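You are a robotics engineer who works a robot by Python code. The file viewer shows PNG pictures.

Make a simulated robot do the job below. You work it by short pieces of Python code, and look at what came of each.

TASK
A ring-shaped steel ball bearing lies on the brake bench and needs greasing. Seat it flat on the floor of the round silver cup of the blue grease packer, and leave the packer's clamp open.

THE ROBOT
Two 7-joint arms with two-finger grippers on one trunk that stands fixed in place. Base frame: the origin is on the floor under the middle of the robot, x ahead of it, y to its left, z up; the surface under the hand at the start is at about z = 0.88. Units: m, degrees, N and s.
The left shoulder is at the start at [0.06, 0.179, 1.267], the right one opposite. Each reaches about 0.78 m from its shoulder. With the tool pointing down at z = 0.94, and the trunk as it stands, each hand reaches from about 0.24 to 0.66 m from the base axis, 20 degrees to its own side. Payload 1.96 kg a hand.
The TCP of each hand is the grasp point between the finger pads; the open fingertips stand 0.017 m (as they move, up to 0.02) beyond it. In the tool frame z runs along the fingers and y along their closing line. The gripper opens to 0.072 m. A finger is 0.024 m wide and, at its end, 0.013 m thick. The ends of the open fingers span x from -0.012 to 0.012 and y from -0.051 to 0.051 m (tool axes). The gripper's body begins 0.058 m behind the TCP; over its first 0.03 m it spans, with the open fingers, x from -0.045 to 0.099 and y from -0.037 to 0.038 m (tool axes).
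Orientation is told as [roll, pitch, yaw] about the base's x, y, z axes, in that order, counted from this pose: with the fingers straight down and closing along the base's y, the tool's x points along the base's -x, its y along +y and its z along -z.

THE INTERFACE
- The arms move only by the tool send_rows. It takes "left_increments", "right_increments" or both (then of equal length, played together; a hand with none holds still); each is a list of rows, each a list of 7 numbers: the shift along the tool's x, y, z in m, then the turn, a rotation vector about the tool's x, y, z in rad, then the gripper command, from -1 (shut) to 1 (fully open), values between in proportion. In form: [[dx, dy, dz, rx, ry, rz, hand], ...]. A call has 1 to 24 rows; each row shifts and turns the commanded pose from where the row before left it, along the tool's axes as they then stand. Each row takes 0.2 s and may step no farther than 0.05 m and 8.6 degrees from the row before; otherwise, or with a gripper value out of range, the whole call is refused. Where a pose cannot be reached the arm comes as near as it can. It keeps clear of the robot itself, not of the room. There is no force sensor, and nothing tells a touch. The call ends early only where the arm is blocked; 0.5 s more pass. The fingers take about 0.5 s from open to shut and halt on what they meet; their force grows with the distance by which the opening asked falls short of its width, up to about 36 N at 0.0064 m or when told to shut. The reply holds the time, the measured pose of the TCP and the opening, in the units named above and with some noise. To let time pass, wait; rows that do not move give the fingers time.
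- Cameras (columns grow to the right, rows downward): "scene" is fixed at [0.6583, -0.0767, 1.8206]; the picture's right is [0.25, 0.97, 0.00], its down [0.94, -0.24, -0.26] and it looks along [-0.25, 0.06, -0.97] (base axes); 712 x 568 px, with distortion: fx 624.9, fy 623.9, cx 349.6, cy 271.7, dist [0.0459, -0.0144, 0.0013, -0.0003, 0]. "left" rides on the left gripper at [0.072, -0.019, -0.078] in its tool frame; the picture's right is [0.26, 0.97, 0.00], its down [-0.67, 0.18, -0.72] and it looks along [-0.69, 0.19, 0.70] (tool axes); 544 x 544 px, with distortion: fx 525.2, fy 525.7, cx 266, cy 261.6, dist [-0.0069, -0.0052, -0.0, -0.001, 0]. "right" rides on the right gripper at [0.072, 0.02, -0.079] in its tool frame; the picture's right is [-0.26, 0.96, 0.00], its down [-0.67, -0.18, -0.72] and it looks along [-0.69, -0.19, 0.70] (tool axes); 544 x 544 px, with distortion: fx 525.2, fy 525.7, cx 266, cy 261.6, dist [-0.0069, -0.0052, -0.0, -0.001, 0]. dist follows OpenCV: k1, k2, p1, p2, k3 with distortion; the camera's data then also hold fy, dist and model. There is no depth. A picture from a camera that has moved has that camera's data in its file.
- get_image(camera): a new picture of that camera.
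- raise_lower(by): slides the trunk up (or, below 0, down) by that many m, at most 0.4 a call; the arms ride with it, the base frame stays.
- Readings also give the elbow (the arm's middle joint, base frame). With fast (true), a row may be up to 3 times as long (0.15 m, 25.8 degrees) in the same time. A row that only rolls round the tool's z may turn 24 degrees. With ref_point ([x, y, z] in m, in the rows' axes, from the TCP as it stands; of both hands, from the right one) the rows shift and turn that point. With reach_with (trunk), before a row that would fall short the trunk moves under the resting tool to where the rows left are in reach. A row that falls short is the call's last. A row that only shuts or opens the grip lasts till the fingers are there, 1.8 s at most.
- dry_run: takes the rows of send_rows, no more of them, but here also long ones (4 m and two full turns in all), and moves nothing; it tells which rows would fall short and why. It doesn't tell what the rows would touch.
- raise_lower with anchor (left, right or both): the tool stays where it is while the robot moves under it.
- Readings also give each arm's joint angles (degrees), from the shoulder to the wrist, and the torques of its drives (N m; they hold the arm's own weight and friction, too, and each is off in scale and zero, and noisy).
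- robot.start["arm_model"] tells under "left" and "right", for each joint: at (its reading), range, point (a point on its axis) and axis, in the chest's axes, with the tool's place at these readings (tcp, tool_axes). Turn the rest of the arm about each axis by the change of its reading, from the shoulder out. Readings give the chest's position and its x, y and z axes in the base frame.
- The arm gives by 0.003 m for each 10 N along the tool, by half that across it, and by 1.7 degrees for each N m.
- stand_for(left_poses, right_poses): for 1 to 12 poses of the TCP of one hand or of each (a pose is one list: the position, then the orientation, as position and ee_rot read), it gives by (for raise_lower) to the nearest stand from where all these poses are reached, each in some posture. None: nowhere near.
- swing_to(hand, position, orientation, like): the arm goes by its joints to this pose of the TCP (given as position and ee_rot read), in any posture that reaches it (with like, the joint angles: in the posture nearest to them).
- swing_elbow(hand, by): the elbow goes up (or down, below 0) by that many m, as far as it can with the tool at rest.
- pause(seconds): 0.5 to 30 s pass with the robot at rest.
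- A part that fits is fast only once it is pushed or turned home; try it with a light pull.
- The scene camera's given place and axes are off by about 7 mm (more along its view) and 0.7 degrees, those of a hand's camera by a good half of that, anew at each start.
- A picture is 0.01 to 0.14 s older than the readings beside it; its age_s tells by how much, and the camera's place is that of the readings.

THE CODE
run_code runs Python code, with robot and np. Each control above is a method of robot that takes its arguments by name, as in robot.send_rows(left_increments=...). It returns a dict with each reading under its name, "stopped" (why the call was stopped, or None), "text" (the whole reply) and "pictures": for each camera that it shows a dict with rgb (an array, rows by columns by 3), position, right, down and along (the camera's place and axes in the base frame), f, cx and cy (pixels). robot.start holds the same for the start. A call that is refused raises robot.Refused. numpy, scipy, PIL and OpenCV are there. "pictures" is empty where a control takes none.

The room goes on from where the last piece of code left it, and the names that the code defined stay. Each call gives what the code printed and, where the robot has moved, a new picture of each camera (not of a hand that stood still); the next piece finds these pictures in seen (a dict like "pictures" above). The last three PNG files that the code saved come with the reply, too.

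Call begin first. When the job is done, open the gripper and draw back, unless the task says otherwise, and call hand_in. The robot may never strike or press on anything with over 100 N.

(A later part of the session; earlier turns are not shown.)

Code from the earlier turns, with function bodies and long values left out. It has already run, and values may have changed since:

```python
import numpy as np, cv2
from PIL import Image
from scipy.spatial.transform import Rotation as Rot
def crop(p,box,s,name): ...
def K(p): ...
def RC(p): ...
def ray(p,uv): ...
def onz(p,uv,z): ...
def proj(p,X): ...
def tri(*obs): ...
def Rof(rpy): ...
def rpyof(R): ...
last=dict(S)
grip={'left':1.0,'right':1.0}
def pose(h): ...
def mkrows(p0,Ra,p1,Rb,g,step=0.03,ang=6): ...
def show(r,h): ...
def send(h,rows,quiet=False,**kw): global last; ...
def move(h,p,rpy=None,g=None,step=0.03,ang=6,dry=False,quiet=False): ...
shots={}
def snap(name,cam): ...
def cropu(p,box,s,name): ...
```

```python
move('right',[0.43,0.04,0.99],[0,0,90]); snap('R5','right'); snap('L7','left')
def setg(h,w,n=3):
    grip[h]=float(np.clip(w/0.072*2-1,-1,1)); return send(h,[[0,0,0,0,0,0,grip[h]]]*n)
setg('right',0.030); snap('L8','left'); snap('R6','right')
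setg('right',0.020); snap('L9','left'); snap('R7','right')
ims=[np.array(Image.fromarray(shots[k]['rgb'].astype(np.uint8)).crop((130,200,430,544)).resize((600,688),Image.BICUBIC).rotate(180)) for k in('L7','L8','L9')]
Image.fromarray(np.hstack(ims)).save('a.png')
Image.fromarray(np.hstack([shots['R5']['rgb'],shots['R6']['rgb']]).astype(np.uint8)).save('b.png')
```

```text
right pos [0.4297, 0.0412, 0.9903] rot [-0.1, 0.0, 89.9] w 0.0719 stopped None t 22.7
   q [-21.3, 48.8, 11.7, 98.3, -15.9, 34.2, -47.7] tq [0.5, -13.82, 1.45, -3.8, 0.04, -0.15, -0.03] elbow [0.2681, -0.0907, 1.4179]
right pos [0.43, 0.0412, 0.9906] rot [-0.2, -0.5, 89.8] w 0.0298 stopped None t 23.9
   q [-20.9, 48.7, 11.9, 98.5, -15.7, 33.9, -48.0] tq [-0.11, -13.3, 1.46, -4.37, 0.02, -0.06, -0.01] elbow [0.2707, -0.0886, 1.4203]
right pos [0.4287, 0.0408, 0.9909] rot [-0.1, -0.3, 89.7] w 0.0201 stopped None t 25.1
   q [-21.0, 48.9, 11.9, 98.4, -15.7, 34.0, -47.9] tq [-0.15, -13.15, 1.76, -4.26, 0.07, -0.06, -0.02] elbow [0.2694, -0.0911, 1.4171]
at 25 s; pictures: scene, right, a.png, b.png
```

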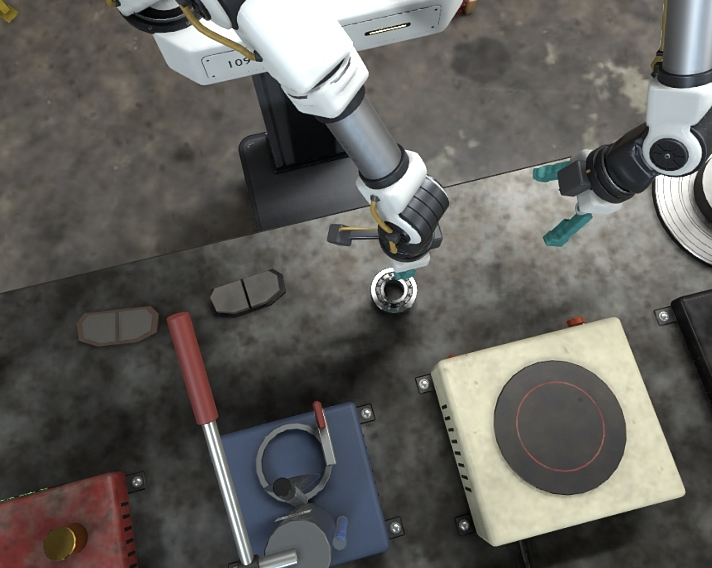

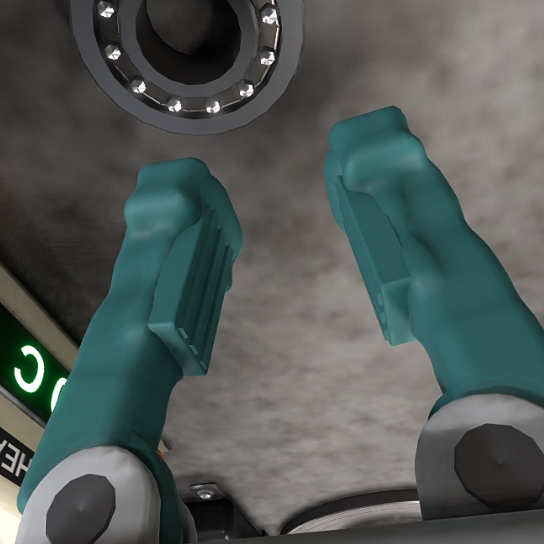

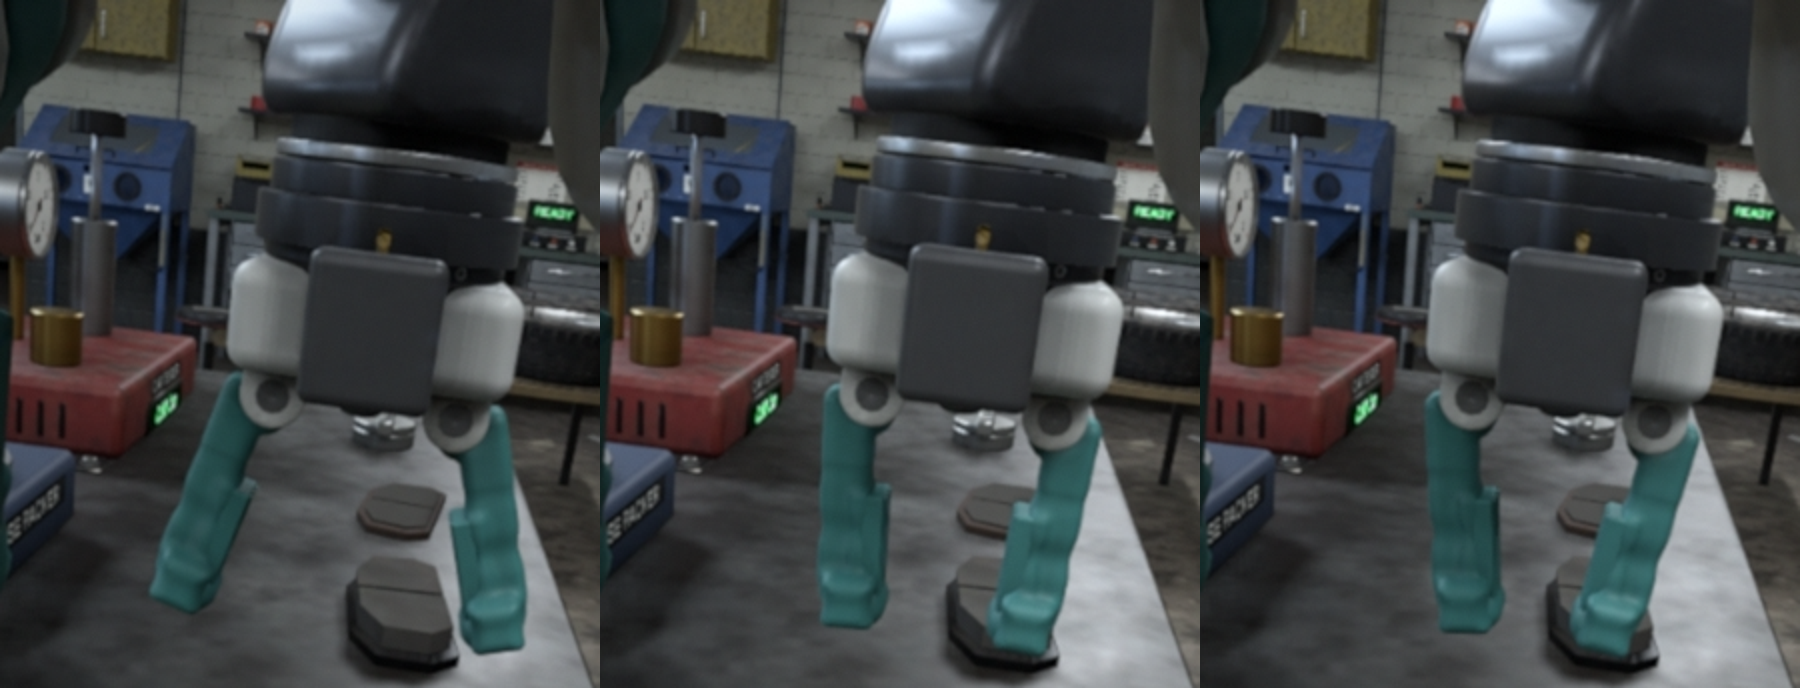

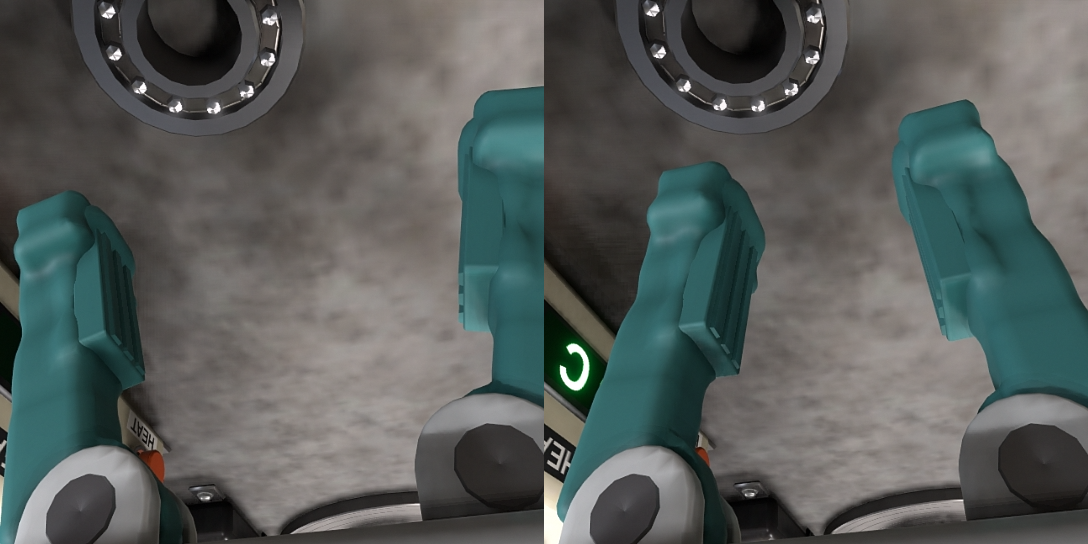

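```python
setg('right',0.072,1)
move('right',[0.44,-0.05,1.0],[0,-10,10])
r=robot.raise_lower(by=-0.15,anchor='both'); last.update(r); print(r['text'])
snap('R8','right');
```

```text
right pos [0.4288, 0.0404, 0.9912] rot [-0.4, -0.1, 89.9] w 0.072 stopped None t 26.3
   q [-21.3, 48.8, 11.6, 98.5, -16.0, 33.9, -47.6] tq [0.32, -13.19, 1.62, -4.37, 0.07, -0.04, -0.02] elbow [0.2653, -0.0881, 1.4176]
right pos [0.4396, -0.0501, 0.9984] rot [0.0, -10.1, 9.8] w 0.072 stopped None t 29.6
   q [-25.4, 39.9, -6.6, 114.6, 8.6, 15.9, 3.0] tq [-0.27, -11.48, -0.56, -4.0, -0.06, -0.34, 0.02] elbow [0.243, -0.0988, 1.4486]
clock: 30.9
left_position: [0.4288, 0.2423, 1.0599]
left_ee_rot: [-0.2, -24.9, -99.8]
left_grip_width: 0.0722
left_joint angles: [34.6, 33.2, 16.9, 106.7, 15.2, 54.8, -129.4]
left_joint torques: [0.02, -11.03, 1.7, -4.19, 0.28, 0.32, 0.08]
left_elbow: [0.2074, 0.2704, 1.4446]
left hand out of reach, approached as far as the arm can: row 1
right_position: [0.4394, -0.0497, 0.9984]
right_ee_rot: [0.0, -10.1, 9.8]
right_grip_width: 0.072
right_joint angles: [-27.8, 34.4, -9.2, 116.0, 9.6, 20.2, 2.1]
right_joint torques: [0.25, -10.8, -0.37, -4.16, 0.09, -0.29, -0.01]
right_elbow: [0.2211, -0.1015, 1.4395]
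trunk travel left (down, up): [-0.778, 0.212]
chest position: [0.0025, 0.0014, 1.2341]
chest axes: [[1.0, 0.0, -0.0019], [0.0, 1.0, -0.0009], [0.0019, 0.0009, 1.0]]
at 31 s; pictures: scene, right
```

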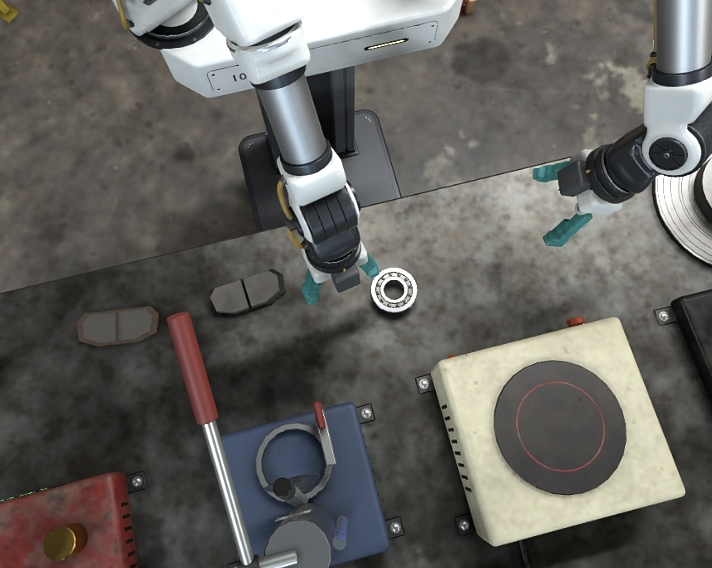

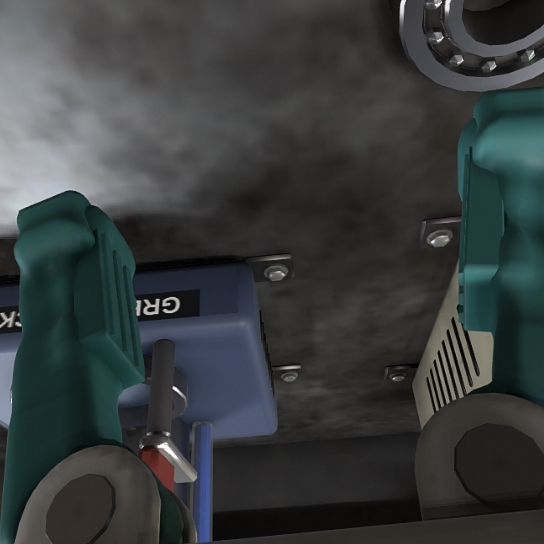

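```python
move('left',[0.45,0.20,1.06],[0,-30,-65])
r=robot.raise_lower(by=-0.11,anchor='both'); last.update(r); print(r['text'])
move('right',[0.50,-0.11,1.0],[0,-10,5]); snap('R9','right'); snap('L10','left')
```

```text
left pos [0.4489, 0.1976, 1.0607] rot [0.0, -30.3, -65.3] w 0.0722 stopped None t 32.5
   q [35.3, 28.4, 20.4, 117.7, 35.8, 36.8, -112.0] tq [0.69, -9.92, 1.9, -4.33, 0.25, 0.23, 0.0] elbow [0.193, 0.2581, 1.4578]
clock: 34.7
left_position: [0.4487, 0.1972, 1.061]
left_ee_rot: [-0.1, -30.3, -65.2]
left_grip_width: 0.0722
left_joint angles: [35.0, 12.7, 19.7, 114.3, 32.6, 53.4, -100.8]
left_joint torques: [0.41, -8.44, 1.08, -5.24, 0.53, 0.0, 0.04]
left_elbow: [0.1375, 0.2216, 1.3801]
right_position: [0.4397, -0.0497, 0.9998]
right_ee_rot: [0.0, -10.1, 9.8]
right_grip_width: 0.072
right_joint angles: [-32.2, 17.8, -14.1, 115.4, 4.5, 37.3, 5.9]
right_joint torques: [0.29, -9.41, -0.1, -5.38, 0.08, -0.32, -0.05]
right_elbow: [0.162, -0.1239, 1.3716]
trunk travel left (down, up): [-0.668, 0.322]
chest position: [0.0023, 0.001, 1.1262]
chest axes: [[1.0, 0.0, -0.0015], [0.0, 1.0, -0.0006], [0.0015, 0.0006, 1.0]]
right pos [0.5018, -0.1107, 0.998] rot [0.1, -9.6, 5.2] w 0.072 stopped None t 36.5
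   q [-21.8, 26.2, -15.1, 103.3, 9.0, 41.9, -2.6] tq [-0.2, -10.88, -0.69, -5.78, 0.06, -0.24, -0.02] elbow [0.2009, -0.1315, 1.3519]
at 37 s; pictures: scene, right, left
```

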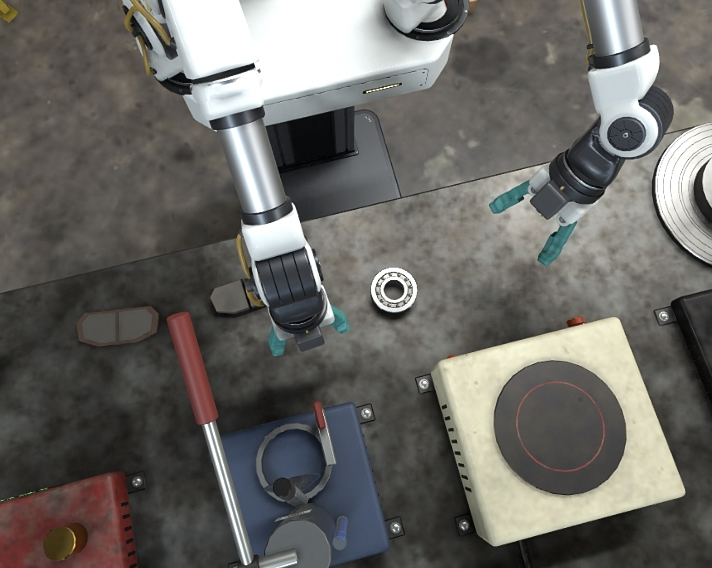

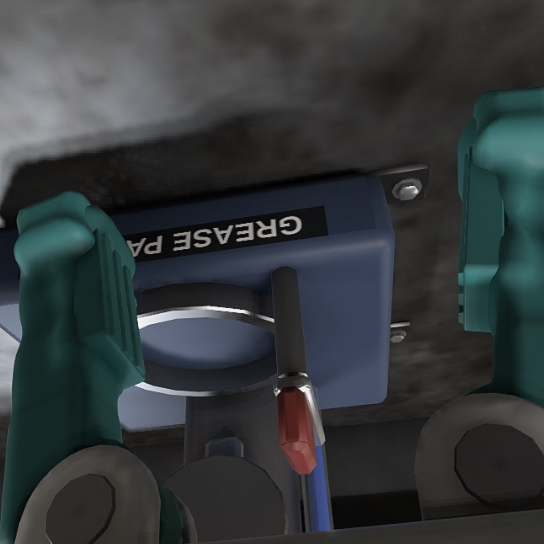

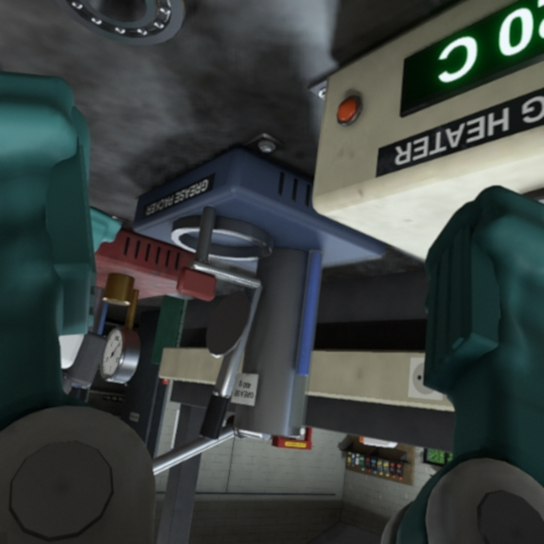

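```python
move('right',[0.56,-0.125,0.985],[0,-18,-3]); snap('R10','right'); snap('L11','left')
move('right',[0.605,-0.143,0.975],[0,-25,3]); snap('R11','right'); snap('L12','left')
crop(shots['R10'],(0,0,544,544),2,'a.png')
```

```text
right pos [0.5608, -0.1241, 0.9854] rot [-0.1, -18.2, -3.1] w 0.072 stopped None t 37.7
   q [-20.9, 34.1, -17.1, 95.5, 10.6, 33.9, 3.5] tq [-0.22, -12.55, -1.26, -5.71, -0.03, -0.46, 0.01] elbow [0.2326, -0.1256, 1.3296]
right pos [0.6031, -0.143, 0.976] rot [0.1, -25.3, 3.0] w 0.072 stopped None t 38.7
   q [-11.9, 39.1, -10.7, 89.8, 13.5, 26.8, -8.6] tq [0.04, -13.13, -1.19, -5.82, -0.04, -0.49, -0.01] elbow [0.2535, -0.1412, 1.3121]
at 39 s; pictures: scene, right, a.png
```

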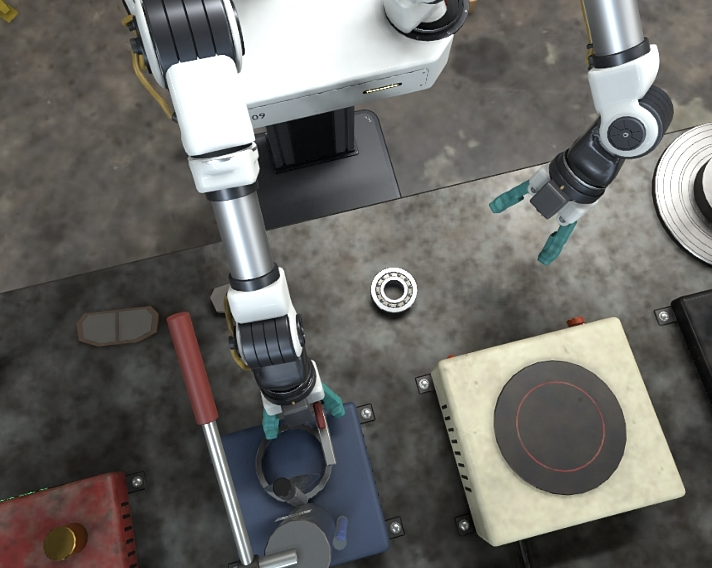

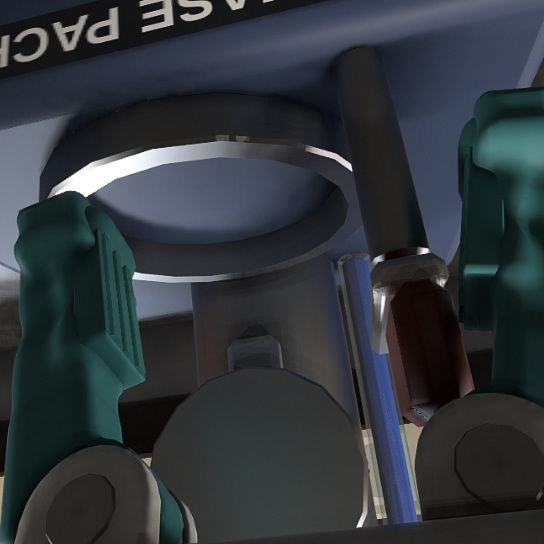

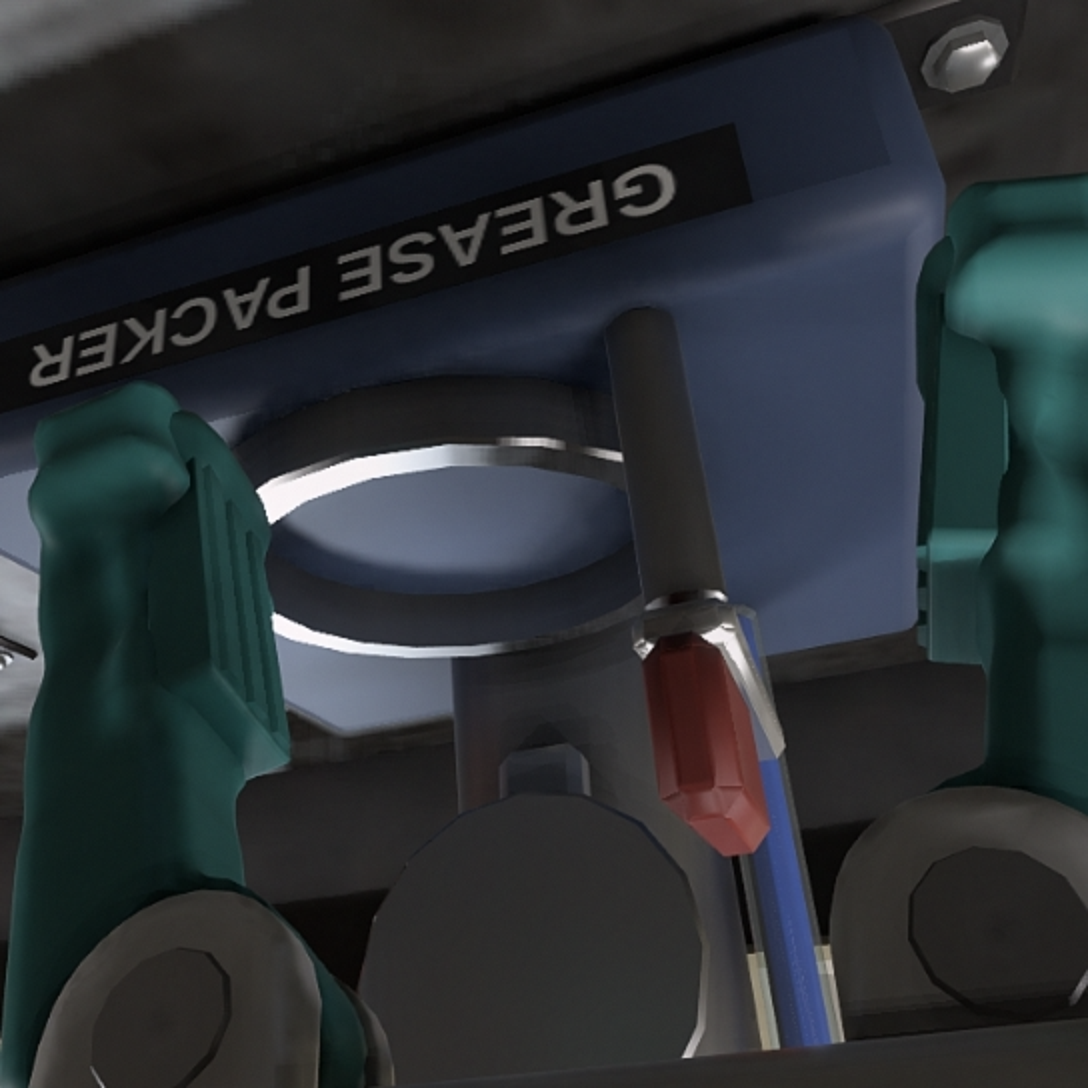

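```python
move('right',[0.55,-0.135,0.985],[0,-22,0],step=0.015)
move('right',[0.49,-0.11,0.99],[0,-15,5]); snap('S1','scene')
def grid(p,box,s,name,gain=1.0,pts=None):
    a=np.clip((p['rgb']/255.)**(1/gain)*255,0,255).astype(np.uint8)
    im=np.array(Image.fromarray(a).crop(box).resize(((box[2]-box[0])*s,(box[3]-box[1])*s),Image.BICUBIC))
    if pts is not None:
        for P,c in pts:
            for u,v in P:
                if abs(u)<5000 and abs(v)<5000: cv2.circle(im,(int(round((u-box[0]+.5)*s-.5)),int(round((v-box[1]+.5)*s-.5))),1,c,-1)
    if name: Image.fromarray(im).save(name)
    return im
grid(shots['R4'],(200,0,440,240),4,'a.png',1.6)
grid(shots['R3'],(190,90,430,310),4,'b.png',1.6)
grid(shots['R1'],(120,260,380,440),4,'c.png',1.6)
```

```text
right pos [0.5501, -0.1348, 0.9849] rot [0.1, -22.0, -0.1] w 0.072 stopped None t 39.9
   q [-18.0, 30.5, -14.6, 102.2, 11.1, 26.4, -2.2] tq [0.43, -11.67, -0.74, -5.91, 0.07, -0.41, -0.02] elbow [0.2181, -0.1349, 1.3413]
right pos [0.49, -0.1102, 0.9904] rot [0.2, -14.7, 5.1] w 0.072 stopped None t 41.0
   q [-21.8, 22.8, -14.1, 111.1, 8.3, 32.1, -2.0] tq [0.44, -10.45, -0.31, -5.7, 0.13, -0.3, -0.06] elbow [0.1885, -0.1357, 1.3595]
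at 41 s; pictures: scene, right, a.png, b.png, c.png
```

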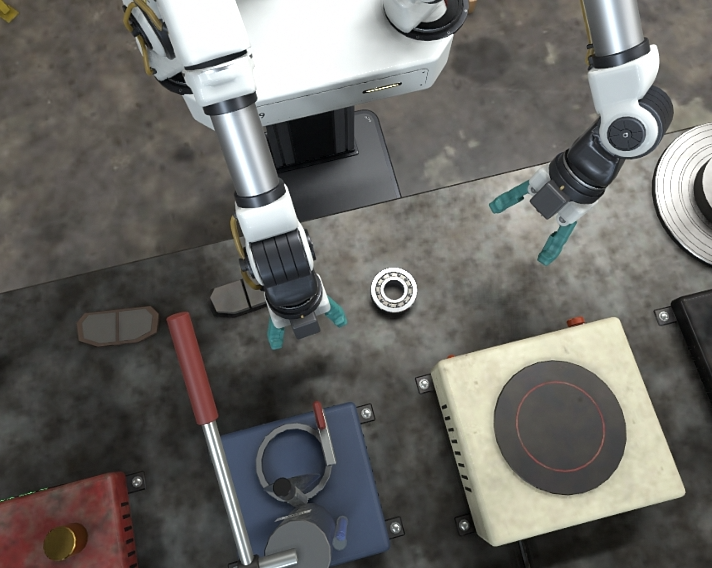

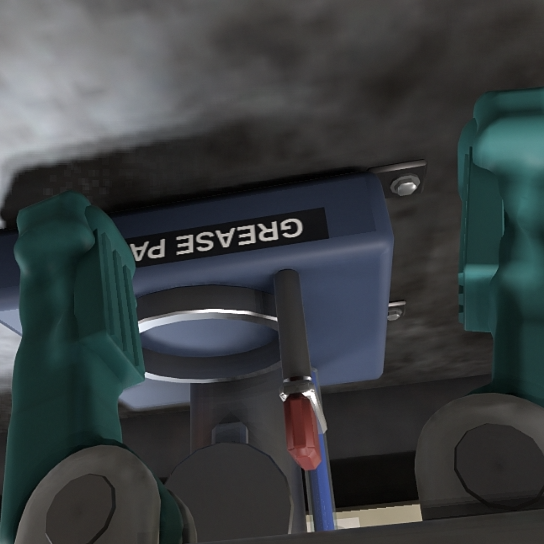

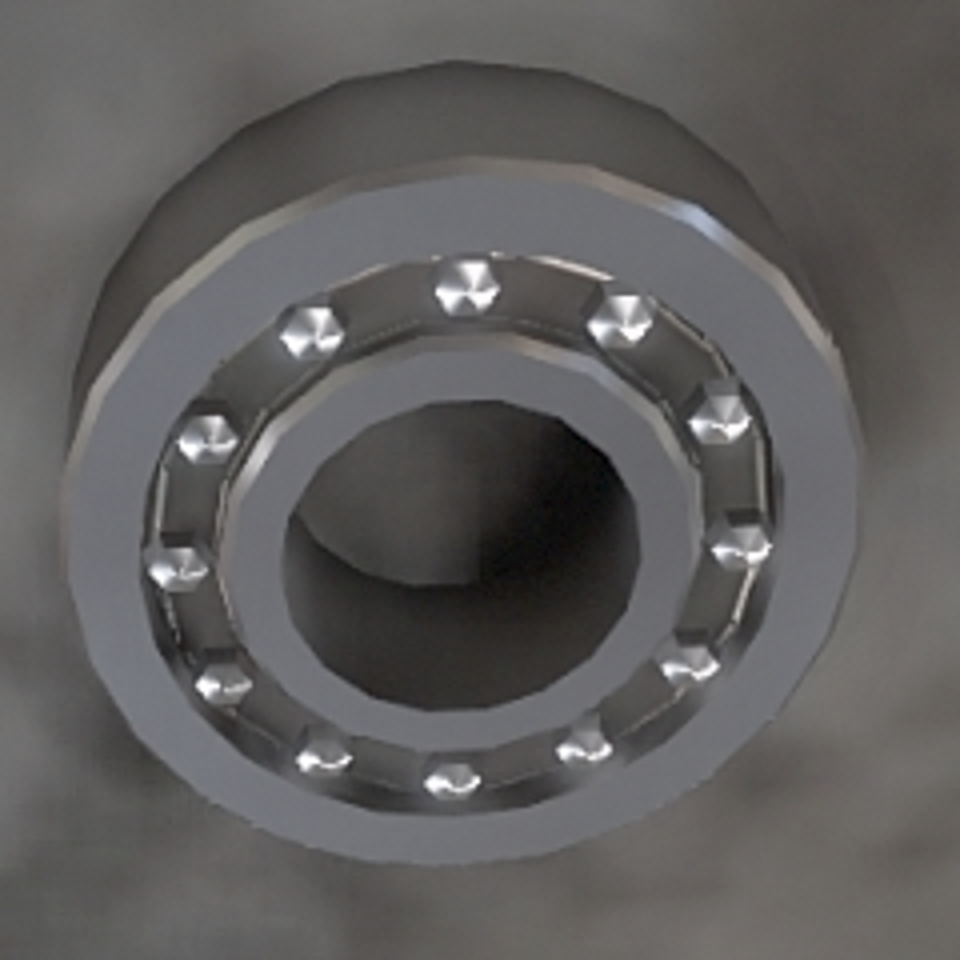

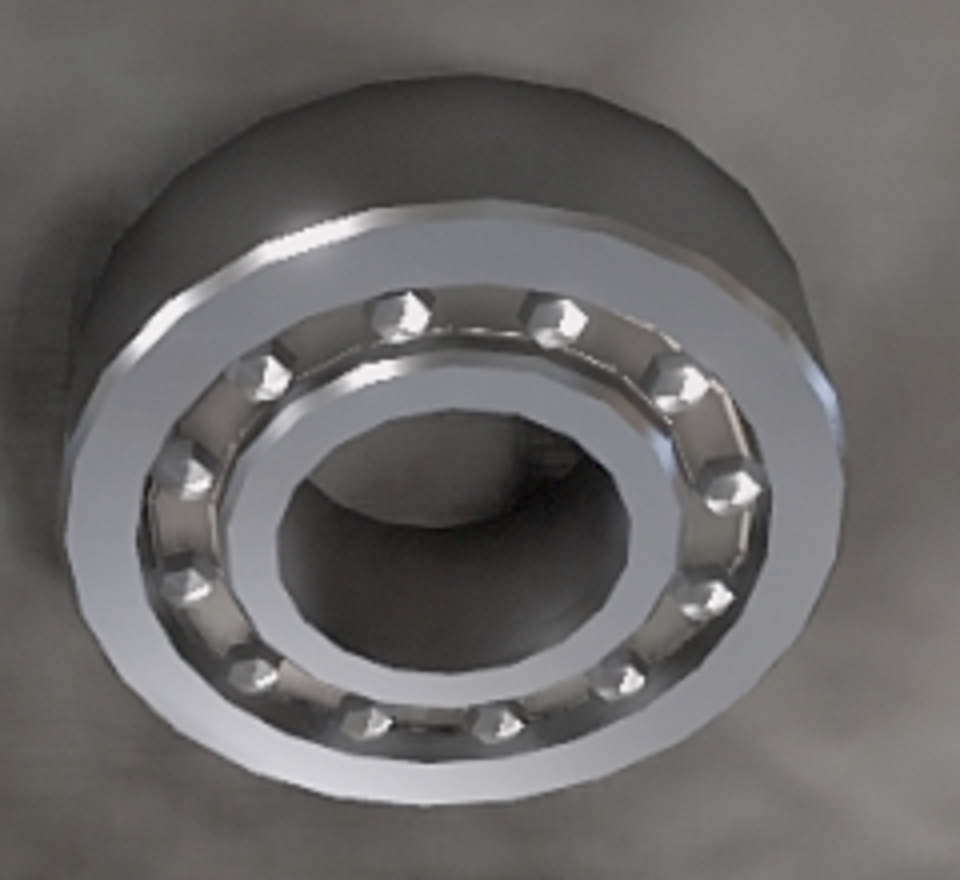

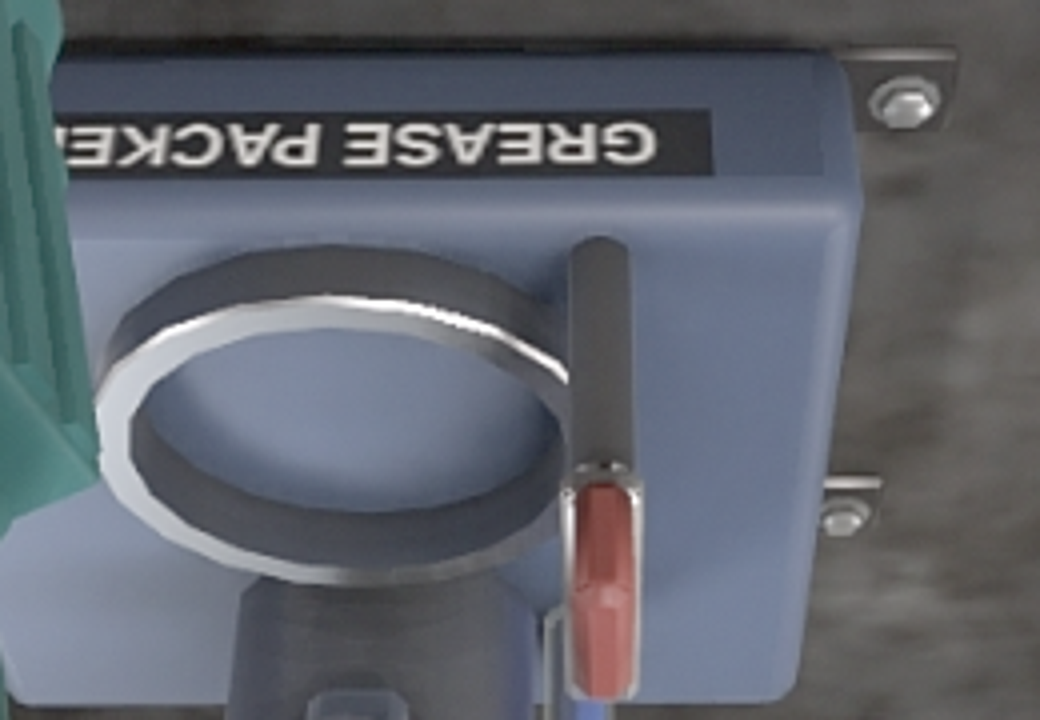

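```python
from scipy.optimize import least_squares
def cv(pts,o,s): return [((u+.5)/s-.5+o[0],(v+.5)/s-.5+o[1]) for u,v in pts]
PT={'B1':{'S0':(366.3,413),'L1':(332,78),'L2':(373,166),'L3':(252,339),'L4':(280,444),'R1':(346.3,285.3),'R4':(177,373),'R8':(276,272),'R9':(407,189),'R10':(482.5,28),'L10':(266,145)},
'B2':{'S0':(395.5,527),'L1':(430,167),'L3':(338,427),'R1':(331,389),'R4':(217,480),'R8':(290,376),'R9':(398,337)},
'B3':{'S0':(423.5,384),'L0':(97,152),'L1':(418,4),'L2':(510,56),'L3':(358,285),'L4':(405,385),'R2':(212,305),'R4':(331,346),'R8':(439,237)},
'B4':{'S0':(463.5,525),'R1':(417,398),'R4':(331,484),'R8':(398,376)},
'B5':{'S0':(137.5,482),'R0':(177,248),'L1':(131,208),'L2':(75,342)},
'C1':{'R1':(298.4,303.6),'R9':(328,235),'R10':(376,101),'R8':(199.5,316.5)},
'C2':{'R1':(297.4,287),'R9':(325,206),'R10':(368,62),'R8':(198,289)}}
CI=[('R4','bi_t',cv([(452,400),(515,401),(573,423),(617,464),(639,520),(637,578),(605,640),(555,688),(490,711),(425,710),(365,690),(312,645),(283,590),(288,520),(320,465),(380,420)],(200,0),4)),
('R4','bi_b',cv([(300,520),(345,562),(405,584),(465,585)],(200,0),4)),
('R4','bo_t',cv([(65,540),(85,650),(150,750),(250,828),(400,863),(560,850),(700,790),(800,690),(850,570),(862,450)],(200,0),4)),
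('R4','bo_b',cv([(455,60),(565,70),(660,108),(345,77),(245,128),(160,203)],(200,0),4)),
('R3','bi_t',cv([(452,409),(515,413),(575,440),(617,482),(631,535),(610,595),(560,642),(490,668),(420,670),(350,648),(298,605),(276,550),(292,490),(335,443),(390,418)],(190,90),4)),
('R3','bi_b',cv([(312,482),(370,517),(435,527),(500,520),(560,490)],(190,90),4)),
('R3','bo_t',cv([(66,540),(85,625),(160,720),(280,782),(425,805),(570,787),(700,728),(800,630),(843,500)],(190,90),4)),
('R3','bo_b',cv([(475,74),(365,86),(265,122),(580,91),(675,134),(750,195)],(190,90),4)),
('R2','bi_t',[(311,180),(339,157),(368,180),(339,205)]),('R2','bo_t',[(276,180),(404,170),(338,230)]),
('R5','bi_t',[(140,20),(192,87),(241,30)]),('R5','bo_t',[(198,135),(303,30),(74,25)]),
('L4','bi_t',[(179,247),(224,216),(270,248),(225,280)]),('L4','bo_t',[(123,238),(325,245),(225,313)]),
('L3','bi_t',[(202,131),(233,102),(265,131),(233,161)]),('L3','bo_t',[(161,122),(308,122),(234,192)]),
('L5','bo_t',[(258,138),(364,146),(310,168)]),
('S0','bi_t',cv([(352,280),(432,358),(352,438),(272,358)],(350,245),8)),
('R1','ci_t',cv([(130,425),(150,385),(200,350),(270,330),(340,328),(420,339),(490,367),(548,405),(140,475),(190,520),(260,552),(340,567),(420,566),(490,548),(545,515)],(120,260),4)),
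('R1','ci_b',cv([(165,450),(225,488),(300,509),(370,513),(450,503),(520,478)],(120,260),4)),
('R1','co_t',cv([(97,430),(115,480),(170,535),(250,573),(340,586),(430,583),(520,558)],(120,260),4)),
('R10','ci_t',cv([(270,525),(330,493),(400,473),(480,464),(560,468),(620,485),(280,612),(350,636),(430,645),(520,638),(600,614)],(0,0),2)),
('R10','ci_b',cv([(310,572),(380,590),(450,595),(520,587),(590,563)],(0,0),2)),
('R11','ci_t',[(90,195),(130,175),(175,163),(225,158),(275,161),(315,172),(342,192),(348,207),(335,235),(300,255),(250,270),(200,276),(150,274)]),
('R11','ci_b',[(140,240),(190,244),(240,240),(285,227),(320,205)]),
('R0','ci_t',cv([(328,370),(370,295),(480,253),(570,265),(380,435),(480,447)],(260,150),3)),
('L1','ci_t',cv([(198,460),(250,380),(380,342),(600,360),(700,430),(730,500),(260,555)],(190,120),6)),
('S0','ci_t',cv([(445,695),(465,620),(520,570),(580,557),(650,577),(700,720),(680,770),(460,765)],(150,290),4))]
names=list(PT); used=sorted({k for d in PT.values() for k in d}|{c[0] for c in CI})
hs=[k for k in used if k[0]!='S']
def corr(p,m,e=None):
    q=dict(p);Rc=RC(p)
    pos=np.array(p['position'])+Rc.T@m[:3]; Rn=(Rc.T@Rot.from_rotvec(m[3:]).as_matrix())
    if e is not None:
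        E=Rot.from_rotvec(e[3:]).as_matrix(); pos=p['tcp']+e[:3]+E@(pos-p['tcp']); Rn=E@Rn
    q['position']=pos;q['right'],q['down'],q['along']=Rn.T;return q
def unpack(x):
    M={'scene':x[0:6],'left':x[6:12],'right':x[12:18]};g=x[18:32]
    P={n:x[32+3*i:35+3*i] for i,n in enumerate(names)};o=32+3*len(names)
    E={k:x[o+6*i:o+6*i+6] for i,k in enumerate(hs)};return M,g,P,E
def circs(g):
    bx,by,bt,bb,ri,ro,cx,cy,ct,cb,ci,co,ch,_=g
    return {'bi_t':(bx,by,bt,ri),'bi_b':(bx,by,bb,ri),'bo_t':(bx,by,bt-ch,ro),'bo_b':(bx,by,bb+ch,ro),'ci_t':(cx,cy,ct,ci),'ci_b':(cx,cy,cb,ci),'co_t':(cx,cy,ct,co)}
th=np.linspace(0,2*np.pi,181)
def cpts(c): return np.c_[c[0]+c[3]*np.cos(th),c[1]+c[3]*np.sin(th),np.full(len(th),c[2])]
def cdist(p,c,pts):
    U=proj(p,cpts(c));A=U[:-1];B=U[1:];out=[]
    for q in np.array(pts,float):
        i=np.argmin((((A+B)/2-q)**2).sum(1));d=B[i]-A[i];out.append((d[0]*(q-A[i])[1]-d[1]*(q-A[i])[0])/np.linalg.norm(d))
    return out
def res(x):
    M,g,P,E=unpack(x);C={k:corr(shots[k],M[shots[k]['cam']],E.get(k)) for k in used};r=[]
    for n in names:
        for k,uv in PT[n].items(): r+=list((proj(C[k],P[n])[0]-uv)/0.8)
    cc=circs(g)
    for k,n,pts in CI: r+=list(np.array(cdist(C[k],cc[n],pts))/0.8)
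    r+=list(M['scene']/np.array([.005,.005,.008,.008,.008,.008]))
    for h in('left','right'): r+=list(M[h]/np.array([.003]*3+[.006]*3))
    for k in hs: r+=list(E[k]/np.array([.0006]*3+[.002]*3))
    r+=[(g[12]-0.0007)/0.001,g[13]]
    return np.array(r)
x0=np.r_[np.zeros(18),[.46,.04,.9,.88,.015,.035,.665,-.16,.94,.925,.042,.05,.0005,0],np.concatenate([tri(*[(shots[k],uv) for k,uv in PT[n].items()])[0] for n in names]),np.zeros(6*len(hs))]
sol=least_squares(res,x0,x_scale=0.001,loss='soft_l1',max_nfev=30)
M,G,PP,EE=unpack(sol.x);print(np.sqrt(np.mean(sol.fun**2)),np.abs(sol.fun).max());print(M);print(dict(zip('bx,by,bt,bb,ri,ro,cx,cy,ct,cb,ci,co,ch'.split(','),G.round(4))));print(PP)
cov=np.linalg.inv(sol.jac.T@sol.jac);print(np.sqrt(np.diag(cov))[12:31])
print({k:v.round(4) for k,v in EE.items()})
```

```text
0.7016429485083483 3.655604207114972
{'scene': array([-0.0014, -0.002 , -0.0121,  0.0035, -0.0121,  0.0042]), 'left': array([-0.0004, -0.0003,  0.0095, -0.0043,  0.0009, -0.001 ]), 'right': array([-0.0018,  0.001 ,  0.0043,  0.0042,  0.0009,  0.0055])}
{'bx': np.float64(0.4544), 'by': np.float64(0.0316), 'bt': np.float64(0.9017), 'bb': np.float64(0.8804), 'ri': np.float64(0.0162), 'ro': np.float64(0.0356), 'cx': np.float64(0.6615), 'cy': np.float64(-0.1696), 'ct': np.float64(0.945), 'cb': np.float64(0.9313), 'ci': np.float64(0.0439), 'co': np.float64(0.0504), 'ch': np.float64(-0.0003)}
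{'B1': array([ 0.6203, -0.056 ,  0.8873]), 'B2': array([ 0.7809, -0.0559,  0.8879]), 'B3': array([0.6014, 0.0378, 0.8872]), 'B4': array([0.8016, 0.0376, 0.8871]), 'B5': array([ 0.6306, -0.3979,  0.886 ]), 'C1': array([ 0.5996, -0.0978,  0.9245]), 'C2': array([ 0.599 , -0.0976,  0.9086])}
[0.0007 0.0015 0.0011 0.002  0.0023 0.0022 0.0006 0.0006 0.0019 0.002
 0.0001 0.0002 0.0011 0.0008 0.0017 0.0018 0.0002 0.0005 0.0003]
{'L0': array([ 0.    , -0.0002,  0.0001, -0.0007, -0.0002, -0.0004]), 'L1': array([-0.0002,  0.0004, -0.0002,  0.0008,  0.0019,  0.    ]), 'L10': array([ 0.0003,  0.0002,  0.    ,  0.0002, -0.0006,  0.0012]), 'L2': array([ 0.0004, -0.0005, -0.0002,  0.0006, -0.0003, -0.0001]), 'L3': array([-0.0002, -0.0002,  0.0002, -0.0005, -0.0001,  0.0007]), 'L4': array([-0.0001,  0.0011, -0.0005,  0.0008, -0.    , -0.0002]), 'L5': array([-0.0002, -0.0003,  0.0007, -0.0034,  0.0003, -0.0006]), 'R0': array([-0.0002,  0.    , -0.0002, -0.0003,  0.0007,  0.0006]), 'R1': array([-0.0001, -0.0002, -0.0002, -0.0007,  0.0011, -0.0012]), 'R10': array([-0.0002,  0.0001,  0.0001,  0.0004, -0.0007,  0.0004]), 'R11': array([ 0.0001,  0.    ,  0.0002,  0.0004, -0.0011,  0.    ]), 'R2': array([-0.0006,  0.0003, -0.    ,  0.0005,  0.0013,  0.0015]), 'R3': array([ 0.0012,  0.0002,  0.0002,  0.    , -0.0005, -0.0002]), 'R4': array([ 0.0002, -0.0001, -0.0005, -0.0004, -0.0009, -0.0007]), 'R5': array([ 0.    , -0.0003,  0.0003, -0.0001, -0.0001, -0.0001]), 'R8': array([-0.    ,  0.0003, -0.0002,  0.0005,  0.0004,  0.0007]), 'R9': array([ 0.0002, -0.0002,  0.0001, -0.0003,  0.0005, -0.0008])}
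at 41 s; pictures: none, as the robot has not moved
```

```python
def C(k): return corr(shots[k],M[shots[k]['cam']],EE.get(k))
PL=[('R10',cv([(545,795),(600,803),(645,828),(680,875),(490,802),(440,828),(400,870),(372,925),(360,980)],(0,0),2)),
('R0',cv([(407,600),(425,560),(470,527),(540,515),(610,530),(660,575),(665,620),(635,665),(590,695),(540,700),(480,690),(430,650)],(260,150),3)),
('L1',cv([(360,1060),(370,960),(420,880),(500,805),(580,765),(650,765),(680,830),(675,920),(630,1010),(560,1085),(470,1135),(400,1135)],(190,120),6)),
('L2',[(252,465),(262,430),(290,405),(320,400),(334,425),(330,460),(310,487),(285,498),(262,492)]),
('R1',[(160,480),(170,452),(205,440),(240,455),(249,485),(235,513),(205,525)])]
def plate(x): 
    u=np.array([-np.sin(x[4]),0,np.cos(x[4])]);return x[:3]+x[3]*(np.outer(np.cos(th),u)+np.outer(np.sin(th),[0,1,0]))
def cd3(p,X,pts):
    U=proj(p,X);A=U[:-1];B=U[1:];out=[]
    for q in np.array(pts,float):
        i=np.argmin((((A+B)/2-q)**2).sum(1));d=B[i]-A[i];out.append((d[0]*(q-A[i])[1]-d[1]*(q-A[i])[0])/np.linalg.norm(d))
    return out
s2=least_squares(lambda x:np.concatenate([cd3(C(k),plate(x),p) for k,p in PL]),[.69,-.17,1.03,.035,.3],x_scale=.001,loss='soft_l1')
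print('plate',s2.x,np.degrees(s2.x[4]),np.std(s2.fun),'top',plate(s2.x)[0],'bottom',plate(s2.x)[90])
print('handle top',tri((C('S0'),(282,486.5)),(C('L1'),(266,396)),(C('L10'),(210,436))))
print('tab near top',tri((C('R1'),(272,407)),(C('R9'),(298,447)),(C('R10'),(357,400)),(C('S0'),(317.5,404))))
print('tab far top',tri((C('R1'),(272,432)),(C('R9'),(305,470)),(C('R10'),(368,425)),(C('S0'),(321.5,427))))
print('bar end',tri((C('S0'),(331,463.5)),(C('L1'),(313,232)),(C('L2'),(350,374))))
print('post base near',onz(C('R10'),(320,154),G[9]),onz(C('R1'),(270,319),G[9]), 'sides', onz(C('R10'),(303,165),G[9]),onz(C('R10'),(337,162),G[9]))
def plane(p,a,b):
    o,d1=ray(p,a);_,d2=ray(p,b);n=np.cross(d1,d2);return o,n/np.linalg.norm(n)
for k,a,b in(('L1',(262,411),(153,457)),('L10',(225,437),(153,468))):
    o,n=plane(C(k),a,b)
    for uv in((249,560),(207,420),(179,318)):
        o2,d=ray(C('S0'),uv);print(k,uv,o2+d*((o-o2)@n)/(d@n))
# finger geometry from the right camera and the left camera
cropu(shots['L9'],(170,190,420,400),5,'a.png'); grid(shots['L6'],(180,190,300,380),6,'b.png',1.4)
```

```text
plate [ 0.6819 -0.1697  1.021   0.0348  0.1785] 10.228276999150319 1.4110206215628374 top [ 0.6758 -0.1697  1.0553] bottom [ 0.6881 -0.1697  0.9868]
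handle top (array([ 0.6812, -0.1677,  1.1327]), [0.0008, 0.0008, 0.0006])
tab near top (array([ 0.5992, -0.1177,  1.011 ]), [0.0014, 0.0006, 0.0009, 0.0012])
tab far top (array([ 0.6284, -0.1188,  1.0124]), [0.0009, 0.0003, 0.0014, 0.0006])
bar end (array([ 0.675 , -0.1181,  0.9904]), [0.0001, 0.0003, 0.0003])
post base near [ 0.6089 -0.1184  0.9313] [ 0.6089 -0.1189  0.9313] sides [ 0.6122 -0.1249  0.9313] [ 0.6154 -0.114   0.9313]
L1 (249, 560) [ 0.7427 -0.2162  1.1272]
L1 (207, 420) [ 0.6004 -0.2175  1.1957]
L1 (179, 318) [ 0.504  -0.2157  1.2414]
L10 (249, 560) [ 0.7422 -0.2153  1.1315]
L10 (207, 420) [ 0.6002 -0.2179  1.1937]
L10 (179, 318) [ 0.5025 -0.2171  1.2355]
at 41 s; pictures: a.png, b.png
```

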